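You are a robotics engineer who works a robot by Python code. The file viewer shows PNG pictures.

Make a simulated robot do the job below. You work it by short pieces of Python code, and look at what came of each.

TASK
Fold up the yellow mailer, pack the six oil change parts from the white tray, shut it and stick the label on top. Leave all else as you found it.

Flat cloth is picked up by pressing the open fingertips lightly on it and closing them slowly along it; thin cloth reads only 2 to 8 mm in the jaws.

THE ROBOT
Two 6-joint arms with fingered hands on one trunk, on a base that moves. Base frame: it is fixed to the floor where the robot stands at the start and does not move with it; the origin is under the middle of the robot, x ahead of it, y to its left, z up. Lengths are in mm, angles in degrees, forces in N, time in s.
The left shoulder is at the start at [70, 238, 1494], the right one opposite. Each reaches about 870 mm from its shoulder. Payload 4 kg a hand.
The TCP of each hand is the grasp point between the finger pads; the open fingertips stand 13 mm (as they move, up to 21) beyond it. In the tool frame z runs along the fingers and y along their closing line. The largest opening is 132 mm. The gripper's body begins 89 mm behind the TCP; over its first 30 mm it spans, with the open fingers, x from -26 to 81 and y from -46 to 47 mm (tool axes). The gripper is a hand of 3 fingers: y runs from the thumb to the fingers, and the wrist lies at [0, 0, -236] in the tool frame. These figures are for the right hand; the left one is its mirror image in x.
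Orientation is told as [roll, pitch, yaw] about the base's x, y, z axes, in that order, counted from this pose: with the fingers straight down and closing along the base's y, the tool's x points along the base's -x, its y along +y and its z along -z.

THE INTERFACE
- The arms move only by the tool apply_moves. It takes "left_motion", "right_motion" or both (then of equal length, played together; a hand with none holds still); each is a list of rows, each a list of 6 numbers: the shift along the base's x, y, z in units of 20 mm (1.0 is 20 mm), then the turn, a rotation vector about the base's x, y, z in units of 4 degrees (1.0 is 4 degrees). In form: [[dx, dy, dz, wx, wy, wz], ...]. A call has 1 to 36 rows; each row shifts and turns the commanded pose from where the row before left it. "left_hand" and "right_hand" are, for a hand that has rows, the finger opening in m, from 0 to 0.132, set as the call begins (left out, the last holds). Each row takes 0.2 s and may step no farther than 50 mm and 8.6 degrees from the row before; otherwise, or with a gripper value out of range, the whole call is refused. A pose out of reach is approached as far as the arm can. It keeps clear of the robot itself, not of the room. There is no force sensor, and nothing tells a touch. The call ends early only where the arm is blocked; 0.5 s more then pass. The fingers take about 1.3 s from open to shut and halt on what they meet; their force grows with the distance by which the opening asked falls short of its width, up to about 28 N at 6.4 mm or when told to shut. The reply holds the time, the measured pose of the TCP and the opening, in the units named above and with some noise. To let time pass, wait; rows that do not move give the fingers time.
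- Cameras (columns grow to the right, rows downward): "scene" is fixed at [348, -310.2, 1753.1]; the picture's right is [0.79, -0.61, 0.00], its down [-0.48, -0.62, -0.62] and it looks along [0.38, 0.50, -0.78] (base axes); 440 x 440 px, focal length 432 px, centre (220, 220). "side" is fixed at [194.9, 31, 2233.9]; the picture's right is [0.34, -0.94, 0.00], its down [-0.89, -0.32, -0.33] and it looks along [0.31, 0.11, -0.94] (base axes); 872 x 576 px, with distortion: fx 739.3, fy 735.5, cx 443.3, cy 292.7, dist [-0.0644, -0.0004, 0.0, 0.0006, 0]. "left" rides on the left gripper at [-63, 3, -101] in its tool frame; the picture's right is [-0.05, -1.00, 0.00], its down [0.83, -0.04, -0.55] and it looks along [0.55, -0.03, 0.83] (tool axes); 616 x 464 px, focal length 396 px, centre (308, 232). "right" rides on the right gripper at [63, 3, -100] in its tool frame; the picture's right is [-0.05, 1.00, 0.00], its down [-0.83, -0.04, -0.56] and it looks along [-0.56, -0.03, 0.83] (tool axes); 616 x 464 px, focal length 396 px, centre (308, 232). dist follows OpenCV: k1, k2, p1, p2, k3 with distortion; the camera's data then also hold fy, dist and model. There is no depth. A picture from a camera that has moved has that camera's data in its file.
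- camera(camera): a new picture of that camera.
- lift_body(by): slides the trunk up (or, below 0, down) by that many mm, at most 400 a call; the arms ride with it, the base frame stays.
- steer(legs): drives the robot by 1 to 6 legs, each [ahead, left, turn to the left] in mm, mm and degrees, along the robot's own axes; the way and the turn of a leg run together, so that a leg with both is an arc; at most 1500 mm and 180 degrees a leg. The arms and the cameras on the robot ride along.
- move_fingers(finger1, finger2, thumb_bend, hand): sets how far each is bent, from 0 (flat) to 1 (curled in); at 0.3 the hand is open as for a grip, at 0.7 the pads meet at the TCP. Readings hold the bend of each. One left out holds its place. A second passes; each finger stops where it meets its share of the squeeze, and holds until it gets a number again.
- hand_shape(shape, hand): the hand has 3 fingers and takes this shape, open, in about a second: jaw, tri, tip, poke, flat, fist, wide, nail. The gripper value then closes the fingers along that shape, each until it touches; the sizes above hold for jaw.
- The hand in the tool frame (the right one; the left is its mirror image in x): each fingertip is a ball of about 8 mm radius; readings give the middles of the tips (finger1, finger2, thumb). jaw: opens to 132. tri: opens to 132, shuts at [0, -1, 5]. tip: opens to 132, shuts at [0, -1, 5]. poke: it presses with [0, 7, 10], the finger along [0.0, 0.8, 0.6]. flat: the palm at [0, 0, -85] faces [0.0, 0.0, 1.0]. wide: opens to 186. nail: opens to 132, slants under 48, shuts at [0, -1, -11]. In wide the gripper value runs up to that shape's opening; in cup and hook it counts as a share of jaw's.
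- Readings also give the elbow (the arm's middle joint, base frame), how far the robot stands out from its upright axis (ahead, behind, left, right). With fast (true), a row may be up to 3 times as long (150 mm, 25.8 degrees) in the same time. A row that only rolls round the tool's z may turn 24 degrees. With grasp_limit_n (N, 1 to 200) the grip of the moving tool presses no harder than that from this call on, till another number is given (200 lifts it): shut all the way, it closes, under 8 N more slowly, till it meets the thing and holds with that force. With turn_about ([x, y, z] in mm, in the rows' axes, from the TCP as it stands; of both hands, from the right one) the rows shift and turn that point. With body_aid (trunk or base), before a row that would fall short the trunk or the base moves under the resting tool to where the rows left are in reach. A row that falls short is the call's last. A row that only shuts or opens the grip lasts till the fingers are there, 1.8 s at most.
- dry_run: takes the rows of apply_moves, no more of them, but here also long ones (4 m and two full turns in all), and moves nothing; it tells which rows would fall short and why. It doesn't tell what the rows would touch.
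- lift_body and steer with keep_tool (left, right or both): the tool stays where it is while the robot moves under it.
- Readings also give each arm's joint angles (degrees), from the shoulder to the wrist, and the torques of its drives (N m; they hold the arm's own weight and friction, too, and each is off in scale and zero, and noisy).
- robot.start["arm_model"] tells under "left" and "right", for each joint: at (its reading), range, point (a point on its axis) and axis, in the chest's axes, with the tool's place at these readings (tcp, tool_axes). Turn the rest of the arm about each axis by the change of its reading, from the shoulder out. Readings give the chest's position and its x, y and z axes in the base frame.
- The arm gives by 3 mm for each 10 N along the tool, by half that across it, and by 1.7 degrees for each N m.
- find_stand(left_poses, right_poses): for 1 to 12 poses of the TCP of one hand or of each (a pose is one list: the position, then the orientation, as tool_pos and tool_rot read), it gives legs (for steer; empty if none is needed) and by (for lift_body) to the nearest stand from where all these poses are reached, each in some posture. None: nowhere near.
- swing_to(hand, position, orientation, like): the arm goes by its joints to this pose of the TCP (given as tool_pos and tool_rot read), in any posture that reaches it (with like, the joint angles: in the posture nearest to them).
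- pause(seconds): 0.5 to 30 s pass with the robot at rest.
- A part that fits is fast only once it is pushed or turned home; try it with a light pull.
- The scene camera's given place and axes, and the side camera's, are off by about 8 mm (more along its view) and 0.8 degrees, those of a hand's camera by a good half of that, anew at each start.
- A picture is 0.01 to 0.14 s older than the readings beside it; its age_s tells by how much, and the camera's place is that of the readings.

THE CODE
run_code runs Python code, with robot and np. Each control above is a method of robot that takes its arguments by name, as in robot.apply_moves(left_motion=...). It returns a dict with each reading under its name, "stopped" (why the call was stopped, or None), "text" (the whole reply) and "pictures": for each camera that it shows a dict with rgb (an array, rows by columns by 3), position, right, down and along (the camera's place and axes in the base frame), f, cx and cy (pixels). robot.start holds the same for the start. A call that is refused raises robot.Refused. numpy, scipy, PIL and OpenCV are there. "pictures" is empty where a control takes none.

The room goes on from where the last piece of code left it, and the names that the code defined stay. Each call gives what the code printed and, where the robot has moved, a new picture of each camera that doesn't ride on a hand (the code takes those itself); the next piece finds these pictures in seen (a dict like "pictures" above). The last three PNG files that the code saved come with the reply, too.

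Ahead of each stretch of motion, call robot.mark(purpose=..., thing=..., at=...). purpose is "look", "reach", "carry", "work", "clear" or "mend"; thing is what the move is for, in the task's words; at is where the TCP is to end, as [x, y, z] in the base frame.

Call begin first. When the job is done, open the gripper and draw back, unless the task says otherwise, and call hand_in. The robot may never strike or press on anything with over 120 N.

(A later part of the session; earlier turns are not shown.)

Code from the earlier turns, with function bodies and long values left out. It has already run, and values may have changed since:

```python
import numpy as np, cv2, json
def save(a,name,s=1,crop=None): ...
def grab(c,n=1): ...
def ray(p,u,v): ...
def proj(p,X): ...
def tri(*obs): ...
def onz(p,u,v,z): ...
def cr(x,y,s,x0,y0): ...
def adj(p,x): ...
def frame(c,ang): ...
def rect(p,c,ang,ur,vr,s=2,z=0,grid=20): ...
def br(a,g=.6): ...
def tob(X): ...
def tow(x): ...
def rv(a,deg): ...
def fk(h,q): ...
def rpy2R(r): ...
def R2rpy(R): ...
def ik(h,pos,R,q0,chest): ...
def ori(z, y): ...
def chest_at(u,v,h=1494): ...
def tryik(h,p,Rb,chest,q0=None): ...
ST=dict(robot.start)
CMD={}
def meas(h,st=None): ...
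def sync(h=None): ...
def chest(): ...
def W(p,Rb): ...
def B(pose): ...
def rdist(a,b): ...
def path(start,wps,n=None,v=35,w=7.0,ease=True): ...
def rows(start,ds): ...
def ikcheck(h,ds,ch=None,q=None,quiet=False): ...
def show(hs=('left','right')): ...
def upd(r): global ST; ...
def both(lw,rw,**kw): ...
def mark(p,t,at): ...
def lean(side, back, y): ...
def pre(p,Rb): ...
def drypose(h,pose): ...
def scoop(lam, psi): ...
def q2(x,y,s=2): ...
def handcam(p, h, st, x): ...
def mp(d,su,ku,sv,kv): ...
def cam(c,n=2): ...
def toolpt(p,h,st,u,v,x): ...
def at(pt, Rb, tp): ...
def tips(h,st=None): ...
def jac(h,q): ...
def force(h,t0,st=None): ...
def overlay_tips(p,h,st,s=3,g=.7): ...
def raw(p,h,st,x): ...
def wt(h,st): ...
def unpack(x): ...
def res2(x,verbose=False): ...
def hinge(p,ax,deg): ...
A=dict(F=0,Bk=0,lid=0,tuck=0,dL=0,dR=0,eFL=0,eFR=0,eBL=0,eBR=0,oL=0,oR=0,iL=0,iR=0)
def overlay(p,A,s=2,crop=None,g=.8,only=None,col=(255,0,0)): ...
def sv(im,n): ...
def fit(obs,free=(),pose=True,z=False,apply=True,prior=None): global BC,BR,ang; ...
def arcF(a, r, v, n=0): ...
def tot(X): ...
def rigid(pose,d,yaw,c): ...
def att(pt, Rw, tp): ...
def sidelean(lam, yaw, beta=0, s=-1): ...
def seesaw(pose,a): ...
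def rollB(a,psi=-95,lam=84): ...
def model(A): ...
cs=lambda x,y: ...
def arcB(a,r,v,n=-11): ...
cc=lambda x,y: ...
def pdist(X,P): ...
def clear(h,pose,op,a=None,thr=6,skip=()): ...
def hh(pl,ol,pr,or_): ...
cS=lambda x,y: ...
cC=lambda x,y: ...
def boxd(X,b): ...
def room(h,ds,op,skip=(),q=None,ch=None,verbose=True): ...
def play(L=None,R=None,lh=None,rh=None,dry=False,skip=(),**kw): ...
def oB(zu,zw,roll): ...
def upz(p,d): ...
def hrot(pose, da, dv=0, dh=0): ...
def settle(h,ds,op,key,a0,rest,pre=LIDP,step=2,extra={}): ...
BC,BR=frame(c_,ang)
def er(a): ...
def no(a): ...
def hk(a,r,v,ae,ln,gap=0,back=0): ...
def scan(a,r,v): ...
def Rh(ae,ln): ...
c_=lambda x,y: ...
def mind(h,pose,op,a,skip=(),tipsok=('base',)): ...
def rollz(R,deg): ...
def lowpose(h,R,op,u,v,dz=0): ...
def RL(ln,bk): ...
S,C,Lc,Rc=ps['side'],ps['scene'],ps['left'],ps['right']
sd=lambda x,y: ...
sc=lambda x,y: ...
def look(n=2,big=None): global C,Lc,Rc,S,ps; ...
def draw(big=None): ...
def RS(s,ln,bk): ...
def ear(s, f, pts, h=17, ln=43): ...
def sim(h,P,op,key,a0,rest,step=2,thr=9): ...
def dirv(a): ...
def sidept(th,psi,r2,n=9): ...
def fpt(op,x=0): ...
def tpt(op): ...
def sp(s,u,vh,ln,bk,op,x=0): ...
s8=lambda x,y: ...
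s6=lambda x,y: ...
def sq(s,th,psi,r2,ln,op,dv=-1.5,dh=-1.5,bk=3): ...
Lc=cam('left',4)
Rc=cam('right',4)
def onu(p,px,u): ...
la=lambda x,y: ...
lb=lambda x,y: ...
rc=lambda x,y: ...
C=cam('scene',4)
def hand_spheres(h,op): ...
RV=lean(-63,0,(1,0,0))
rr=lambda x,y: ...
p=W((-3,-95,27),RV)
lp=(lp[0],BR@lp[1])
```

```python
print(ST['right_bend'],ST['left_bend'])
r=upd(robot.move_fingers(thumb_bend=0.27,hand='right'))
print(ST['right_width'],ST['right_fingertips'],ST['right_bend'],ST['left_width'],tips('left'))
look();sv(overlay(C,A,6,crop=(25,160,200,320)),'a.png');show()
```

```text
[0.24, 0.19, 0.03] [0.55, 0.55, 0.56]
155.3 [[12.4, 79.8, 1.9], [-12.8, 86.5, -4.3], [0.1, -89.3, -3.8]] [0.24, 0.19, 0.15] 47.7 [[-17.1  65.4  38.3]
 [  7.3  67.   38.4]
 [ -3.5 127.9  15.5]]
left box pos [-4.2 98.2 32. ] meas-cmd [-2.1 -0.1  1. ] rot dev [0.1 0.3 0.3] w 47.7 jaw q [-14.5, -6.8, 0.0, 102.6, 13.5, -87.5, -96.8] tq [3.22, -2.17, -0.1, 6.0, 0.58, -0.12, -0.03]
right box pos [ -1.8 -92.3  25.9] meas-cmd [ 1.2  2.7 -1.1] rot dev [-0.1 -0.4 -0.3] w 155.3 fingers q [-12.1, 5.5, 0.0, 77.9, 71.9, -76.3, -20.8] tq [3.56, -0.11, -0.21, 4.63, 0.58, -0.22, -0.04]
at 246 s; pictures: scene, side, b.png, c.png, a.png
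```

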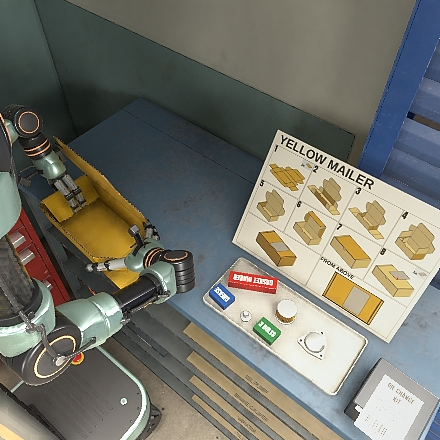

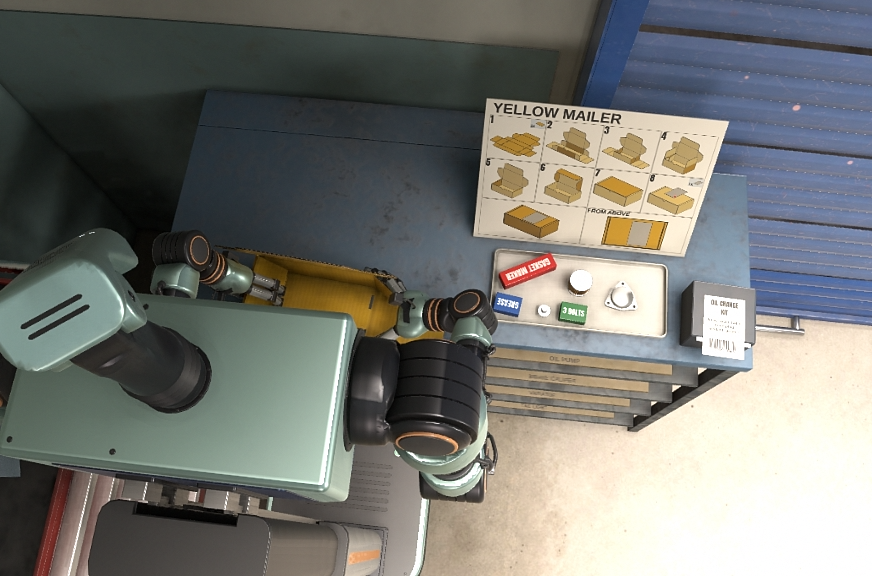

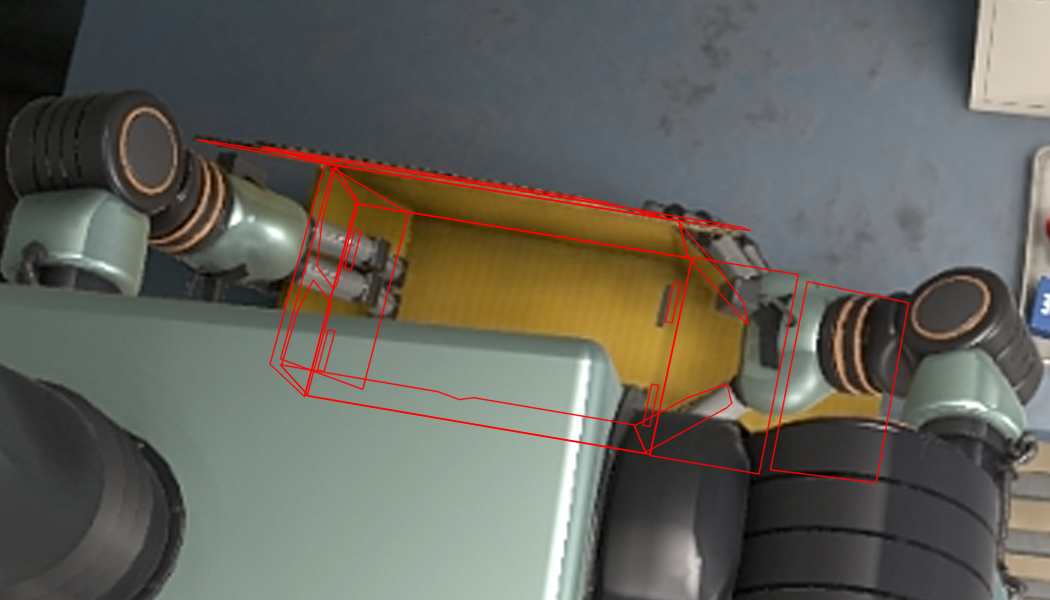

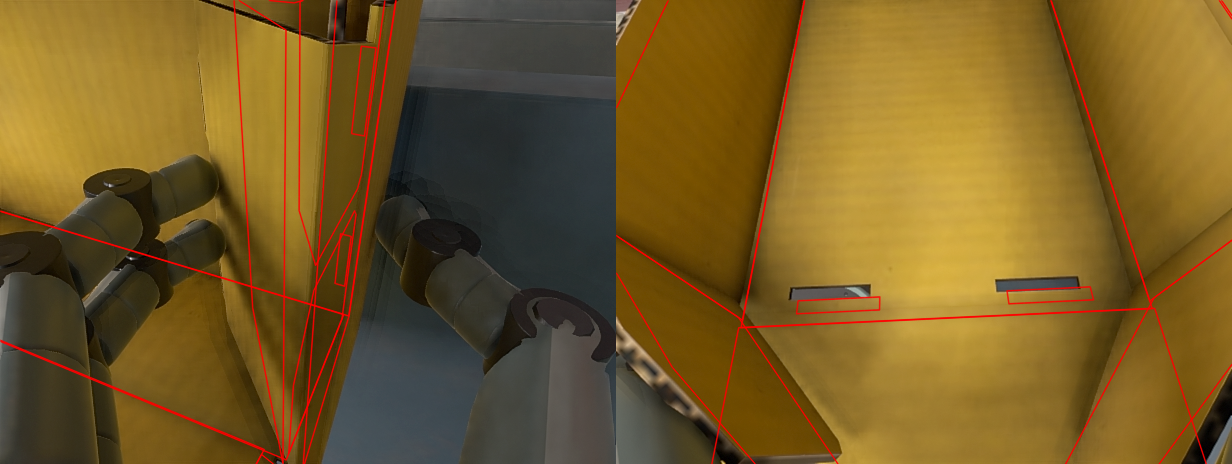

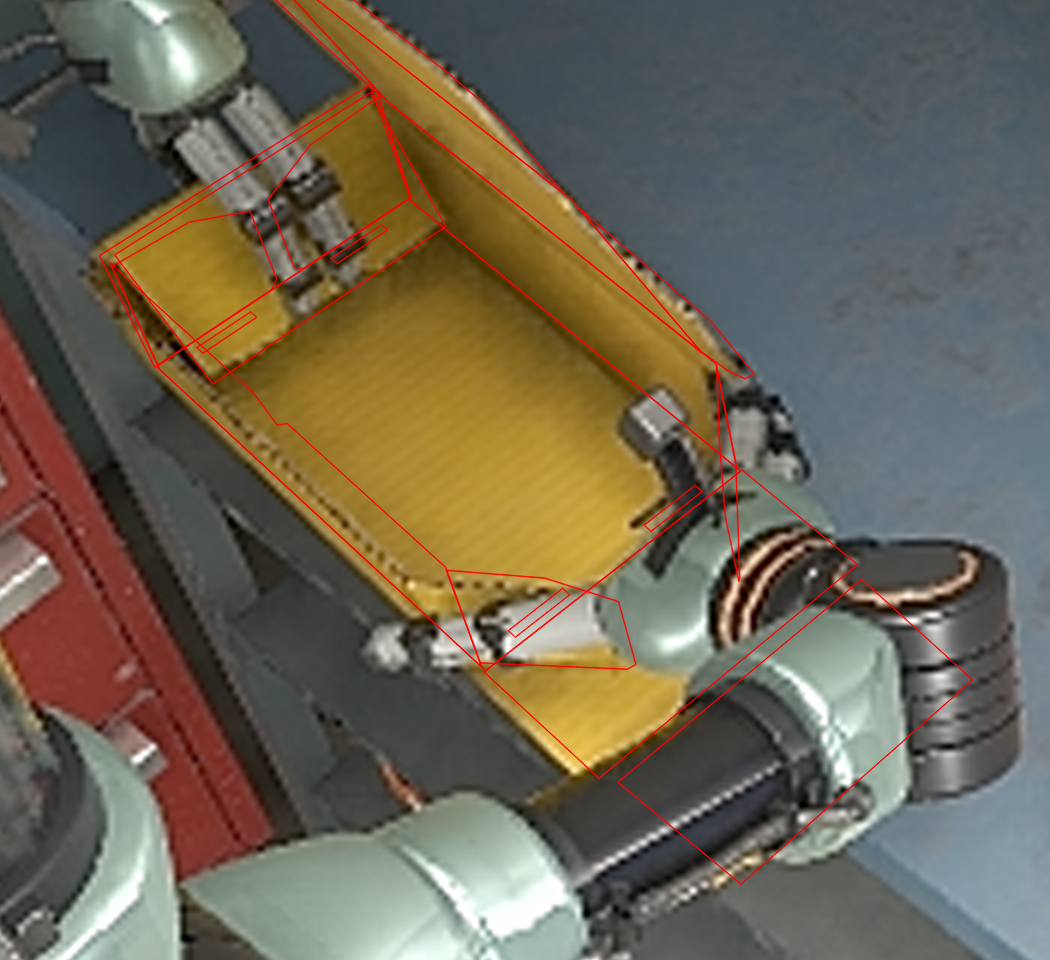

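```python
save(br(C['rgb'],.8),'a.png',8,(25,165,150,295));save(br(Lc['rgb'],.8),'b.png',2);save(br(Rc['rgb'],.8),'c.png',2)
```

```text
at 246 s; pictures: a.png, b.png, c.png
```

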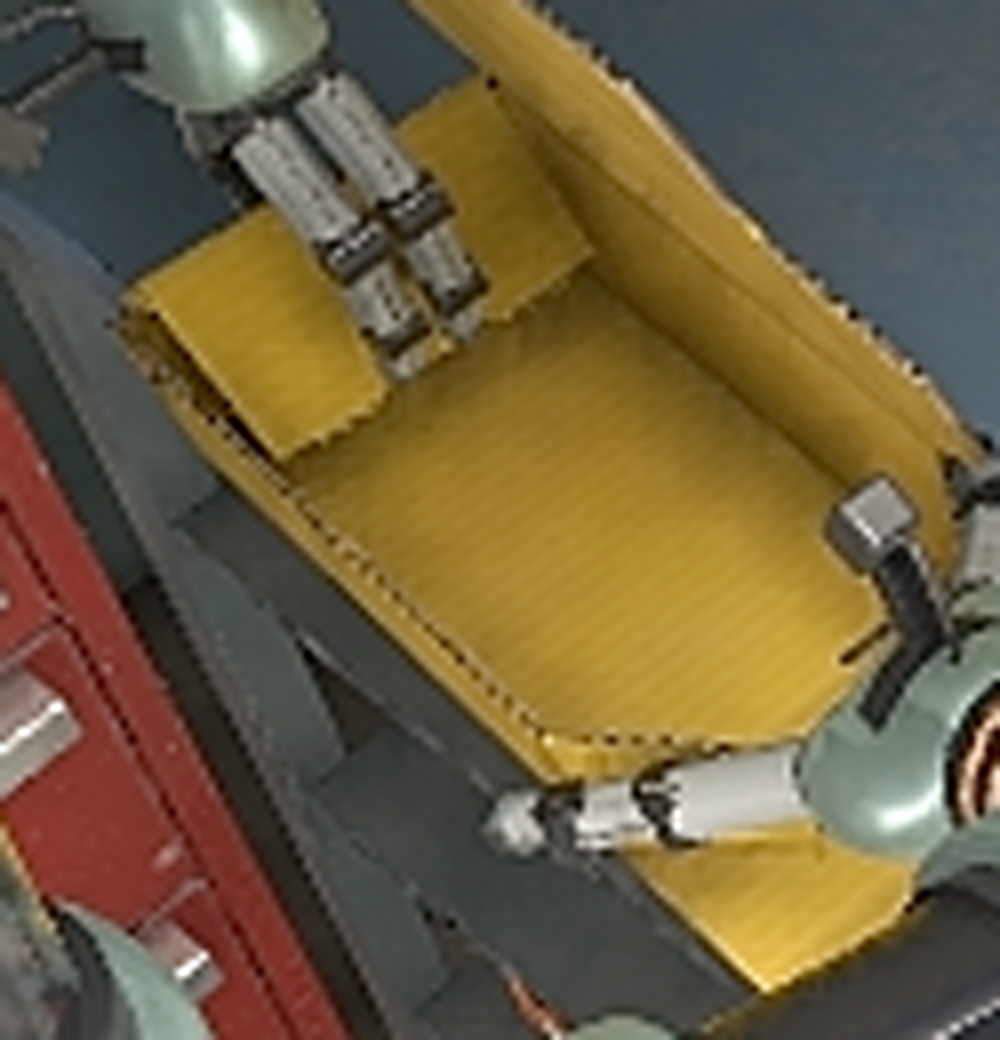

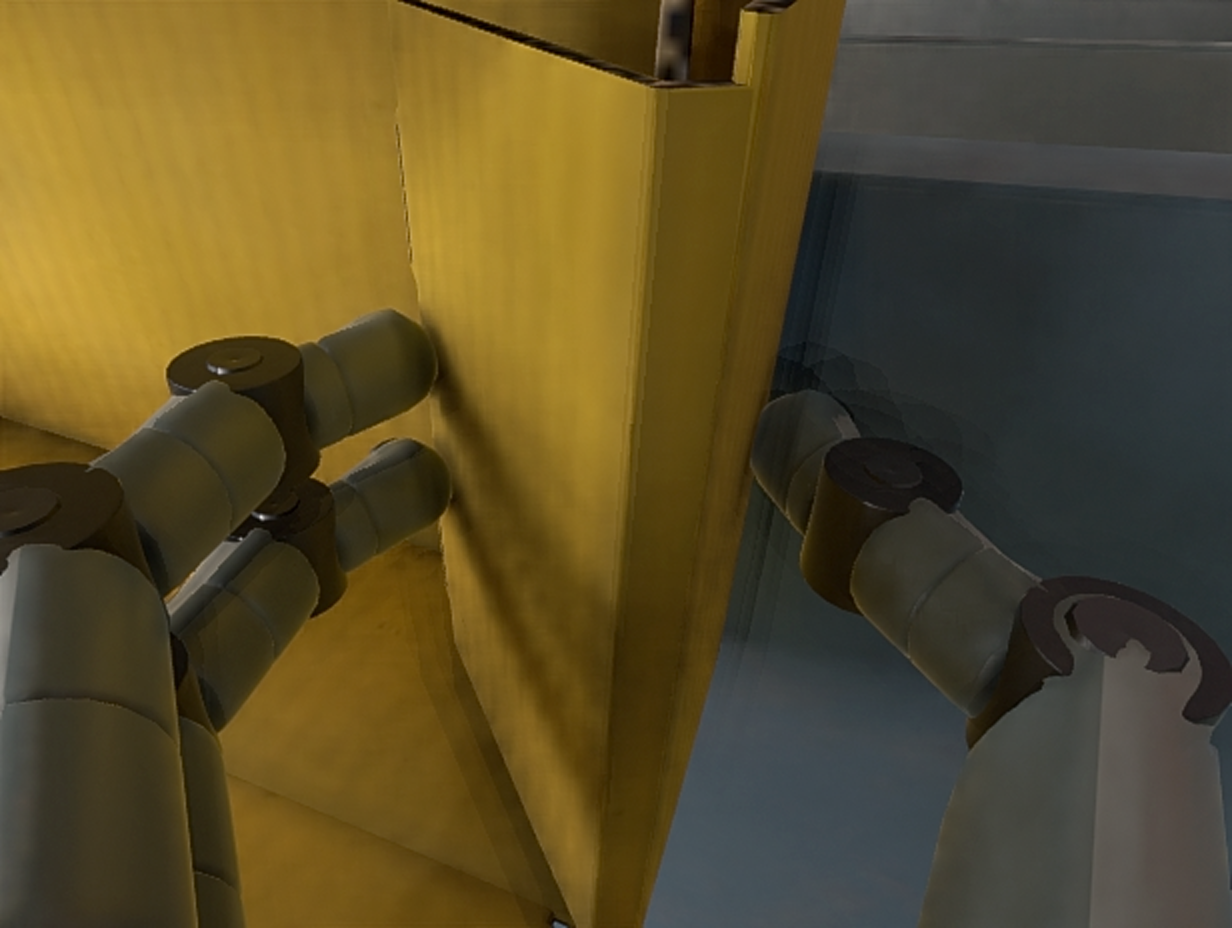

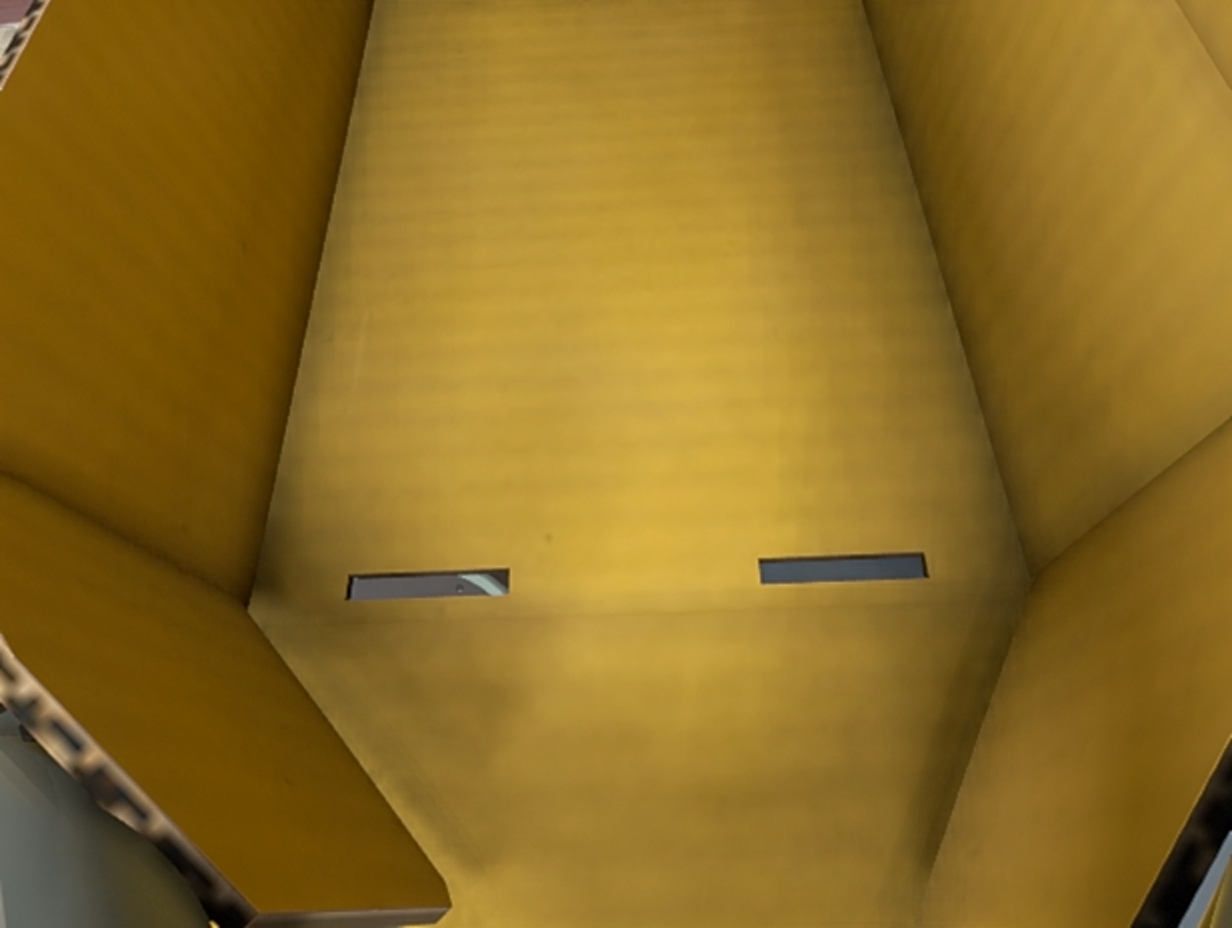

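```python
s8b=lambda x,y:cr(x,y,8,25,165)
A.update(F=84,Bk=90,oL=84,iL=140,eFR=50,eBR=45)
fit([(Rc,'base',(-48.9,-104.5),q2(350,575)),(Rc,'base',(-21.3,-109),q2(509,596)),(Rc,'base',(21.3,-104.5),q2(758,559)),(Rc,'base',(48.9,-109),q2(930,578)),
(Rc,'eFR',(-117.7,-172.4),q2(256,915)),(Rc,'eFR',(-73.5,-172.4),q2(451,905)),
(C,'F',(-136.2,-110.3,-1),s8b(545,738)),(C,'F',(-136.2,110.3,-1),s8b(120,325)),(C,'iL',(-60.6,256.3,-2),s8b(281,461)),(C,'iL',(60.6,256.3,-2),s8b(594,252)),(C,'iL',(-63.7,189.5,-2),s8b(140,291)),(C,'iL',(63.7,189.5,-2),s8b(482,78)),
(Lc,'oL',(-63.7,182.9,-2),q2(748,86)),(S,'dL',(237.6,162),sd(197,137)),(C,'oR',(-67.5,-182.9),s8b(762,992))],free=('F','Bk','oL','iL','eFR'))
print(tot(BC),tips('right'),tips('left'));draw();sv(overlay(C,A,8,crop=(25,165,150,295)),'a.png')
```

```text
base (-48.9, -104.5) [ 0.  -0.2]; base (-21.3, -109) [-0.  -0.8]; base (21.3, -104.5) [1.4 1.1]; base (48.9, -109) [0.5 1.5]; eFR (-117.7, -172.4) [ 0.1 -1.6]; eFR (-73.5, -172.4) [-0.9  2.2]; F (-136.2, -110.3, -1) [ 0.1 -0.6]; F (-136.2, 110.3, -1) [-0.9 -0.8]; iL (-60.6, 256.3, -2) [0.1 0.6]; iL (60.6, 256.3, -2) [0.4 0.9]; iL (-63.7, 189.5, -2) [1.1 0.1]; iL (63.7, 189.5, -2) [1.5 0.1]; oL (-63.7, 182.9, -2) [ 0.1 -0.3]; dL (237.6, 162) [-1.7 -0.2]; oR (-67.5, -182.9) [1.6 0.5]; 
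shift [-1.3  4.1 -1.   0. ] {'F': 83.1, 'Bk': 90.1, 'oL': 88.3, 'iL': 143.2, 'eFR': 43.9}
[-140.2   10.     0. ] [[  80.7  -88.2   36.6]
 [  87.7 -105.1   17. ]
 [ -88.2 -100.8   27.2]] [[-16.9  61.1  38.3]
 [  7.5  63.1  38.4]
 [ -4.3 123.7  15.5]]
at 246 s; pictures: b.png, c.png, a.png
```

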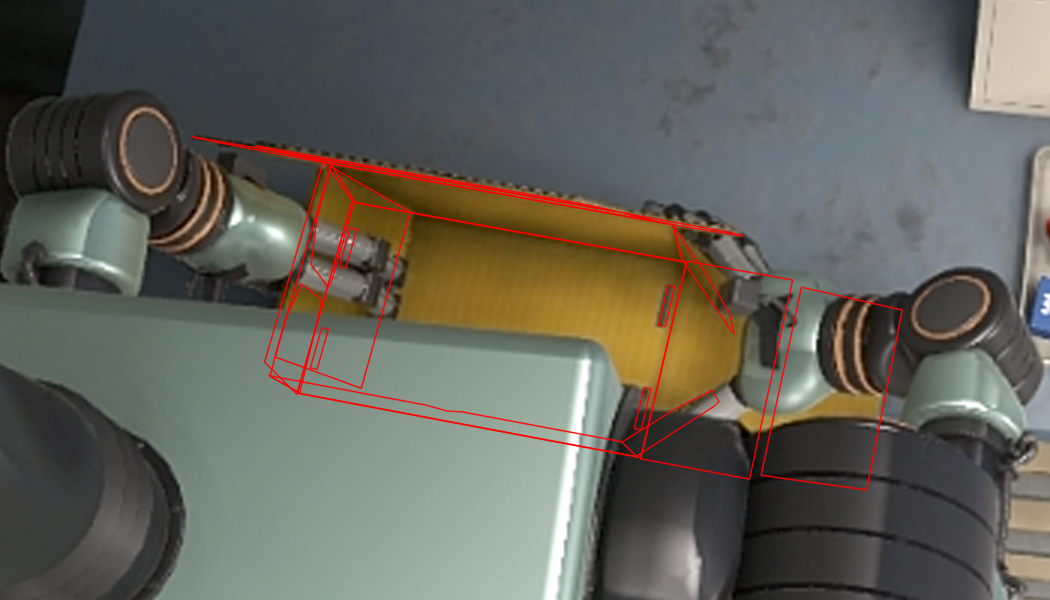

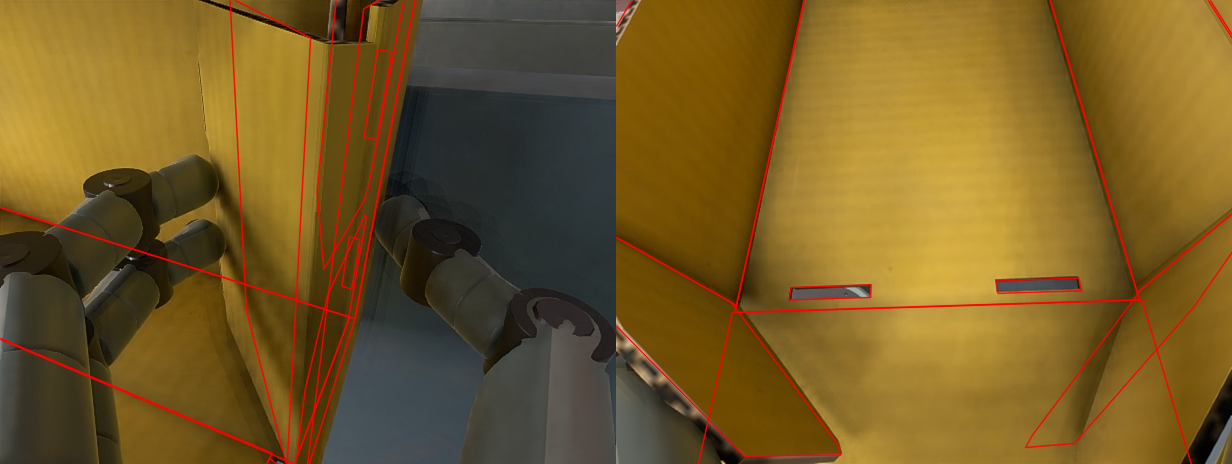

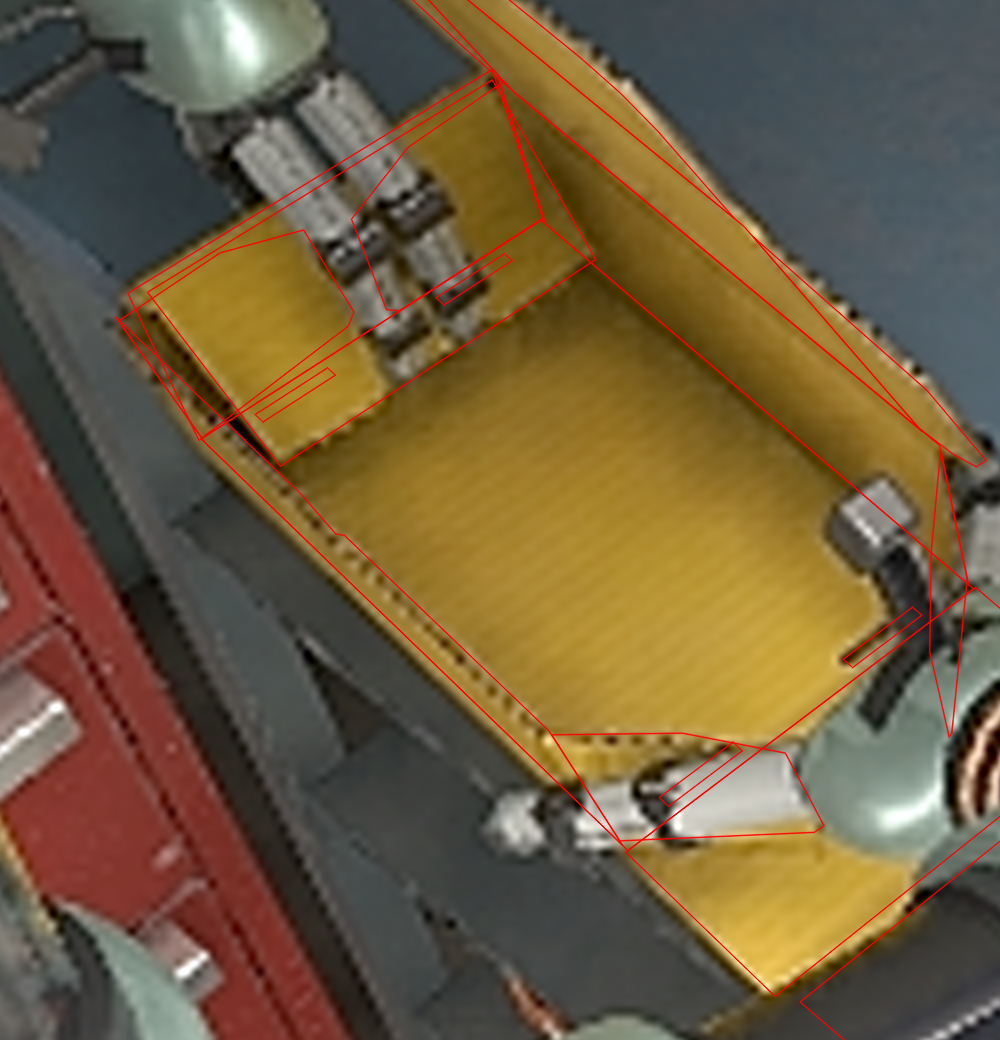

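```python
def turn(pose,axis,deg,c,d=(0,0,0)):
    Rx=rv(BR@np.array(axis,float),deg);c=tow(c);return Rx@(pose[0]-c)+c+BR@np.array(d,float),Rx@pose[1]
p=turn(CMD['right'],(0,1,0),7,(80,-105,30),(0,4,0))
print(tob(p[0]+p[1]@ST['right_fingertips'][2]))
play(R=path(CMD['right'],[p],n=4))
r=upd(robot.move_fingers(thumb_bend=0.3,hand='right'))
print(ST['right_width'],ST['right_fingertips'],ST['right_bend'],ST['left_width'],tips('left'))
A['F']=90;look();sv(overlay(C,A,8,crop=(25,165,150,295)),'a.png');show()
```

```text
[ -88.2 -100.    49.5]
145.1 [[11.4, 78.0, 2.1], [-12.8, 86.5, -4.3], [-0.2, -82.1, 0.0]] [0.27, 0.19, 0.16] 49.0 [[-16.2  62.1  39. ]
 [  8.2  64.   39.1]
 [ -4.2 124.7  16.7]]
left box pos [-3.8 95.1 32.7] meas-cmd [-1.3  0.9  1.7] rot dev [0.1 0.3 0.2] w 49.0 jaw q [-14.4, -6.8, 0.0, 102.7, 13.5, -87.5, -96.8] tq [2.55, -2.83, -0.14, 5.62, 0.82, -0.33, -0.01]
right box pos [  0.7 -93.6  36.6] meas-cmd [ 0.5  1.5 -0.2] rot dev [-0.4 -0.1 -0.1] w 145.1 fingers q [-10.4, 5.2, 0.0, 78.2, 70.1, -80.3, -12.3] tq [4.12, -0.97, -0.22, 5.29, 0.93, 0.12, 0.03]
at 248 s; pictures: scene, side, b.png, c.png, a.png
```

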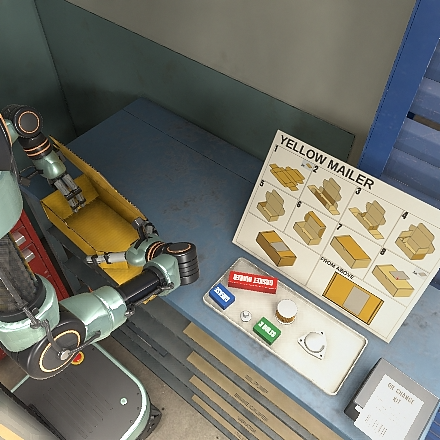

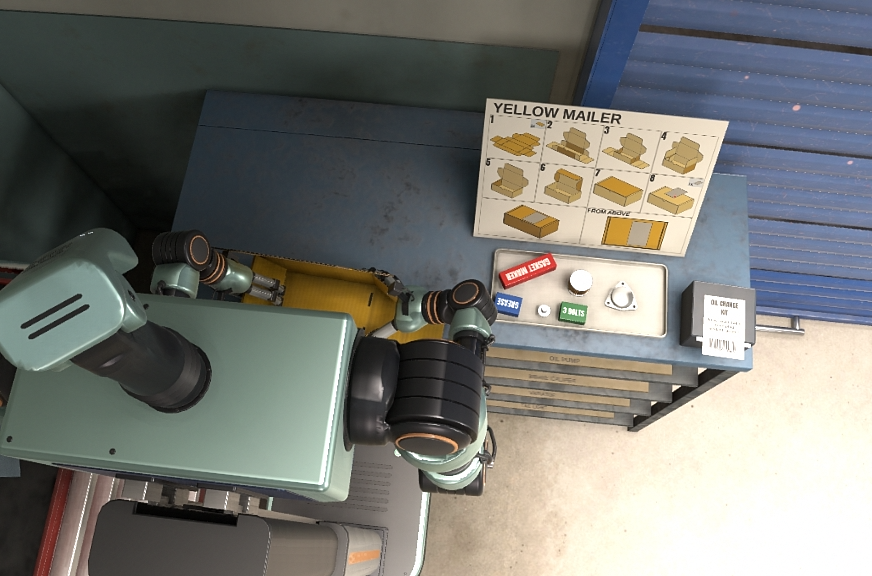

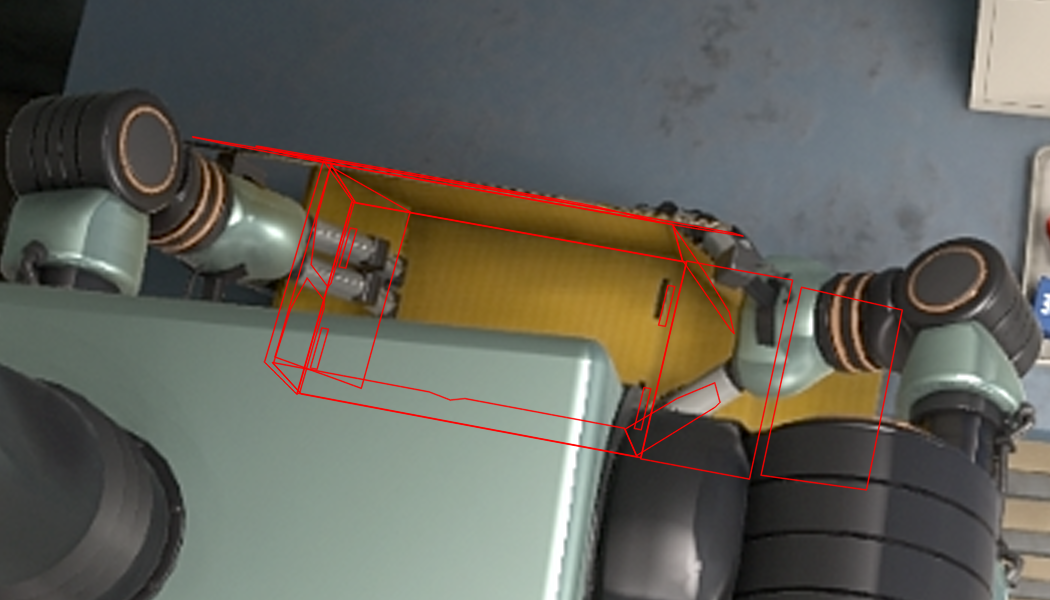

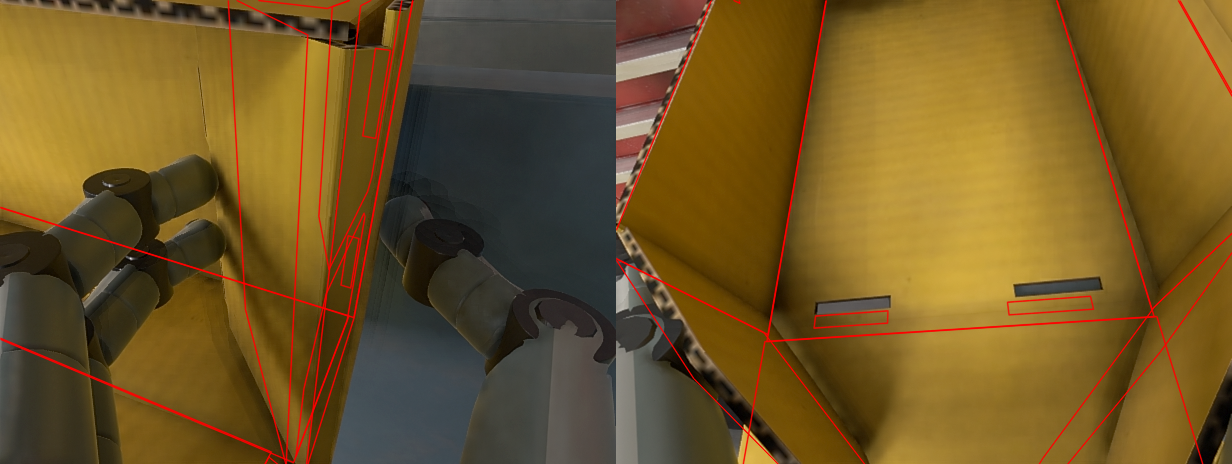

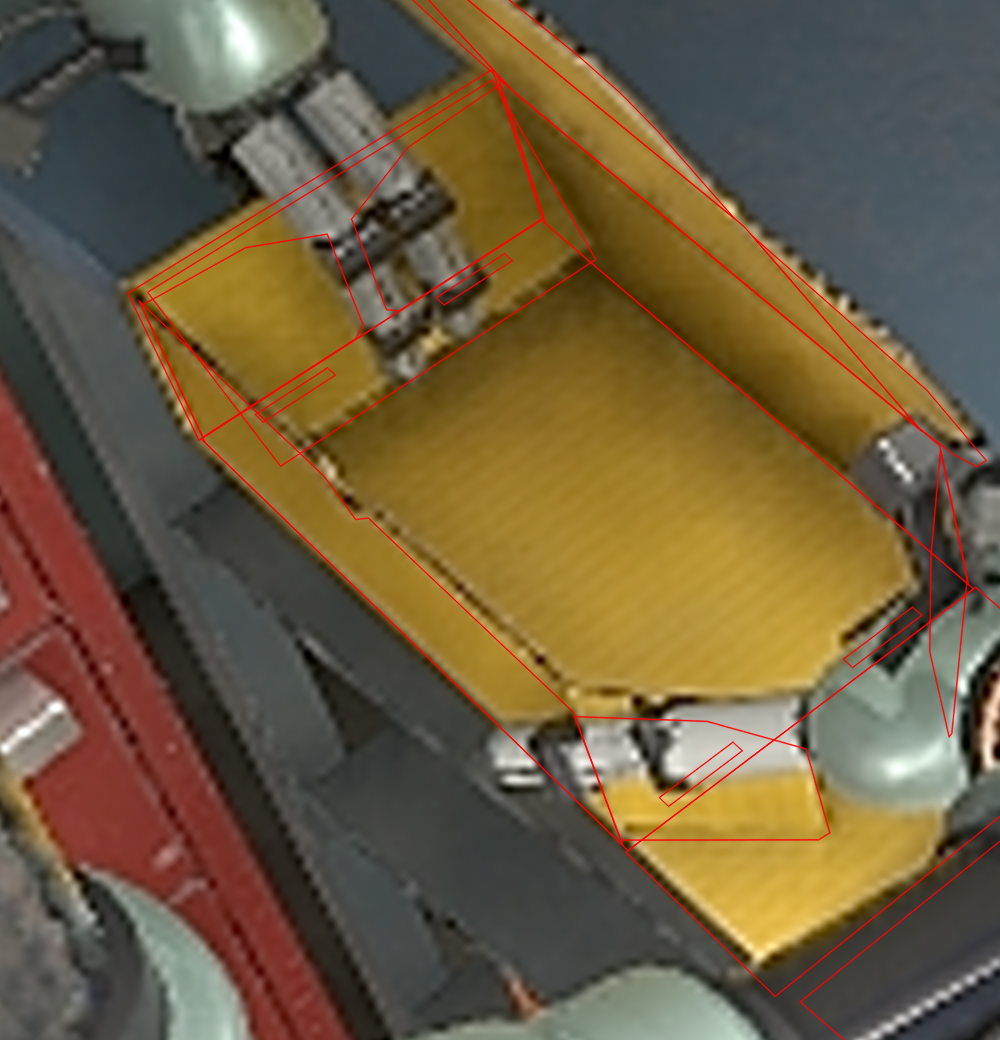

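```python
e1=W((-1,104,30),RS(1,19.5,3));e2=W((0,112,29),RS(1,17.5,3))
mark('work','yellow mailer: press the left inner wall out against the ears',e2[0])
play(L=path(CMD['left'],[e1],n=2,ease=False))
play(L=path(e1,[e2],n=2,ease=False)+[e2]*3,lh=0,grasp_limit_n=200)
print(ST['left_width'],tips('left'),ST['left_fingertips'])
A.update(oL=90,iL=178);look();sv(overlay(C,A,8,crop=(25,165,150,295)),'a.png');show()
```

```text
16.1 [[-14.4 105.   29.6]
 [  9.  105.2  30.8]
 [ -2.9 125.6  26.4]] [[-11.7, 10.1, 3.6], [11.8, 9.8, 3.5], [-0.4, -10.8, 1.2]]
left box pos [ -2.8 115.7  30.7] meas-cmd [-2.8  3.7  1.7] rot dev [ 0.6  0.1 -0.1] w 16.1 jaw q [-14.1, -4.9, 0.0, 103.1, 12.3, -88.0, -97.2] tq [3.26, -5.33, -0.11, 6.0, 2.02, -0.47, -0.01]
right box pos [  0.9 -96.6  35.8] meas-cmd [ 0.8 -1.5 -1. ] rot dev [-0.5 -0.1 -0. ] w 139.8 fingers q [-10.4, 5.5, 0.0, 78.2, 70.3, -80.4, -12.3] tq [4.42, -3.16, -0.39, 5.14, 1.27, 0.01, 0.03]
at 251 s; pictures: scene, side, b.png, c.png, a.png
```

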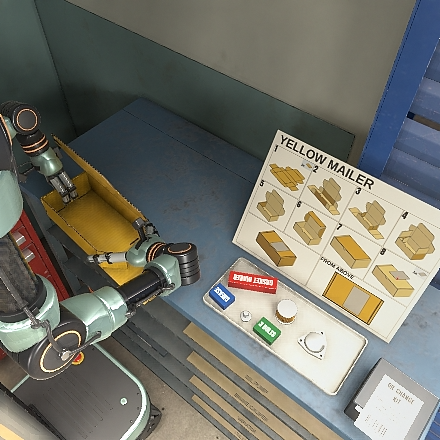

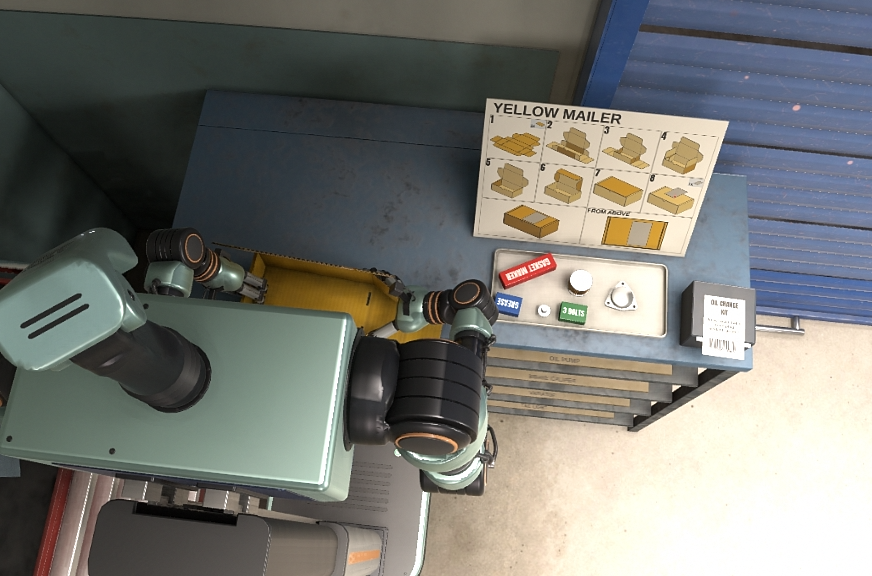

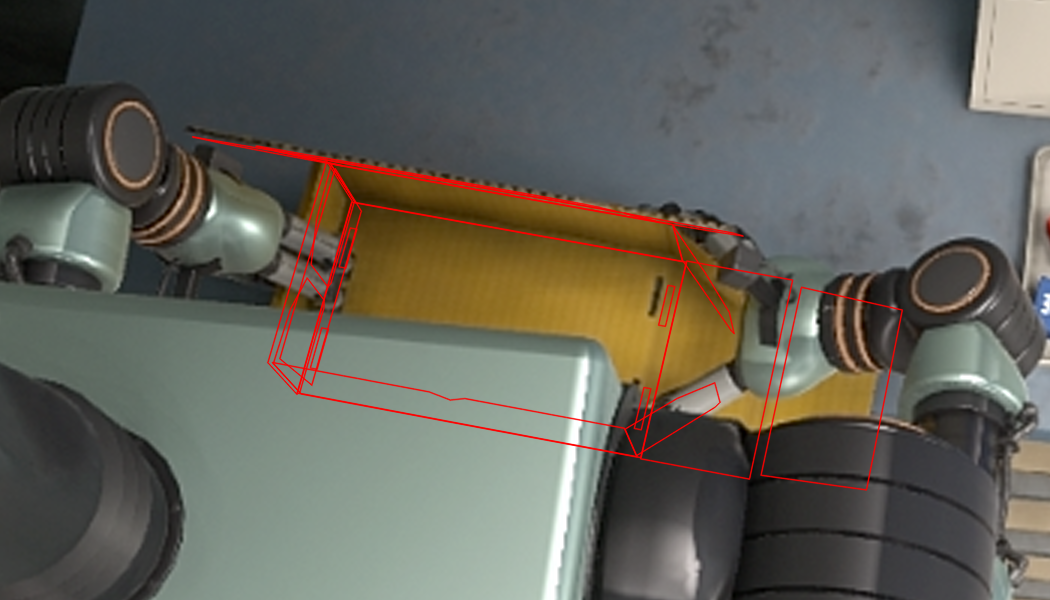

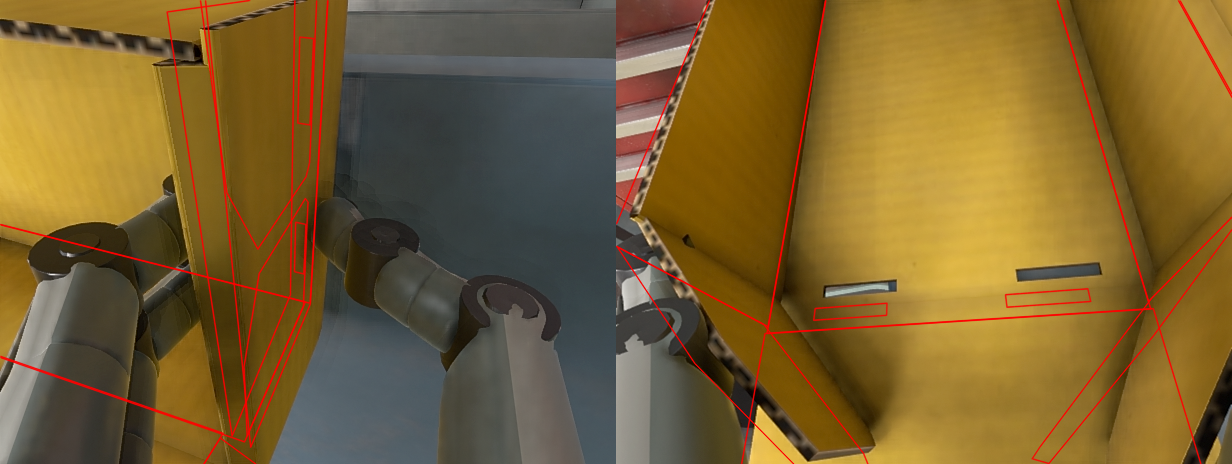

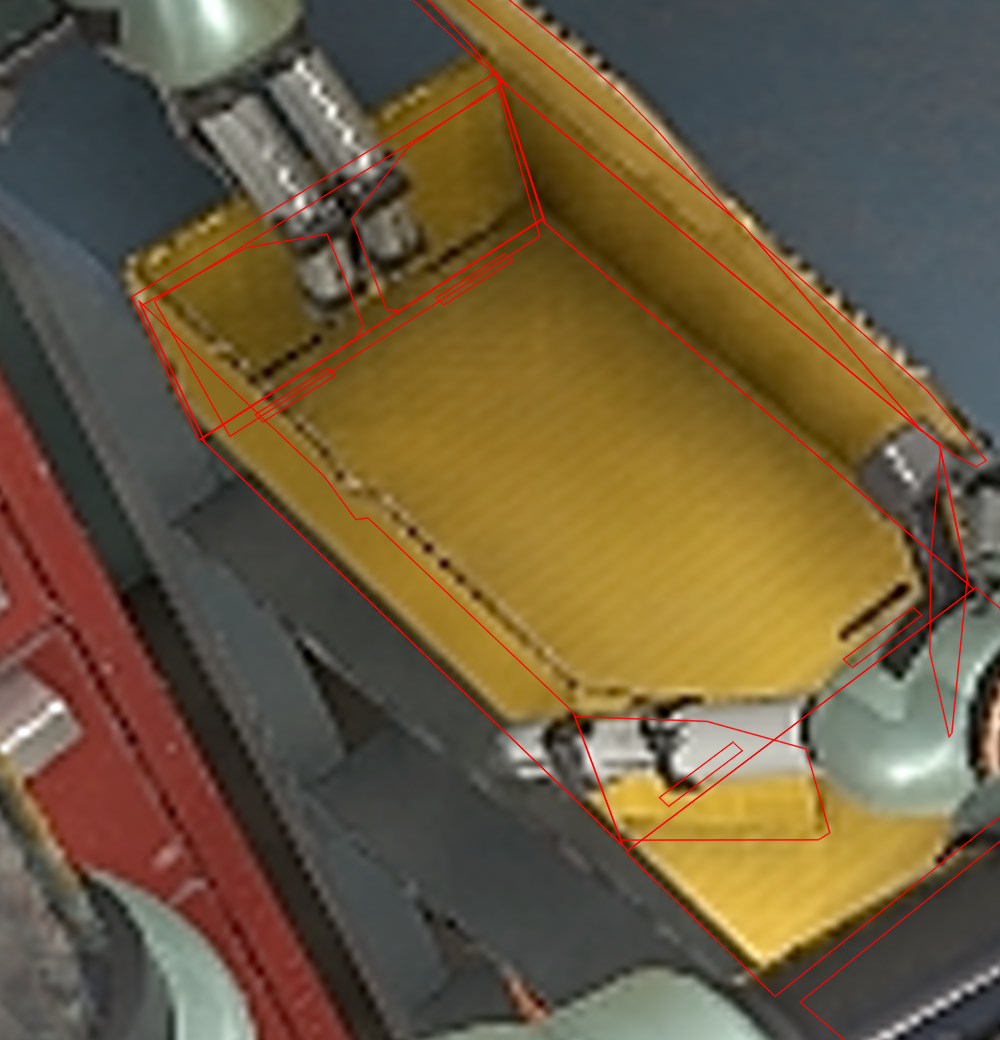

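```python
tl0=np.array(ST['left_joint torques'])
p=(CMD['left'][0]+BR@[0,2,-7],CMD['left'][1])
mark('work','yellow mailer: press the left wall down so its tabs click in',p[0])
play(L=path(CMD['left'],[p],n=3)+[p]*2)
print(force('left',tl0),tips('left'));look();im0=overlay(Lc,A,1)
play(L=path(p,[upz(p,4)],n=3),lh=34)
print(ST['left_width'],tips('left'))
look();sv(overlay(C,A,8,crop=(25,165,150,295)),'a.png');sv(np.hstack([im0,br(Lc['rgb'],.8)]),'b.png');show()
```

```text
[ 0.4 -2.5  0.5] [[-15.2 106.7  22.9]
 [  8.3 107.   24.1]
 [ -3.7 127.4  19.7]]
38.5 [[-13.7  89.5  30.5]
 [  9.8  90.8  30.9]
 [ -1.4 138.9  16.7]]
left box pos [ -1.9 115.9  27.9] meas-cmd [-1.9  1.9  1.9] rot dev [0.1 0.1 0.2] w 38.5 jaw q [-14.0, -4.7, 0.0, 102.4, 13.1, -87.4, -97.2] tq [3.42, -0.57, -0.14, 6.3, 0.18, -0.15, -0.01]
right box pos [  1.1 -90.1  36.1] meas-cmd [ 1.   5.1 -0.7] rot dev [-0.4 -0.1 -0.2] w 138.9 fingers q [-10.4, 5.0, 0.0, 78.3, 69.9, -80.1, -12.2] tq [3.85, 0.48, -0.14, 5.39, 0.64, -0.03, -0.02]
at 254 s; pictures: scene, side, c.png, a.png, b.png
```

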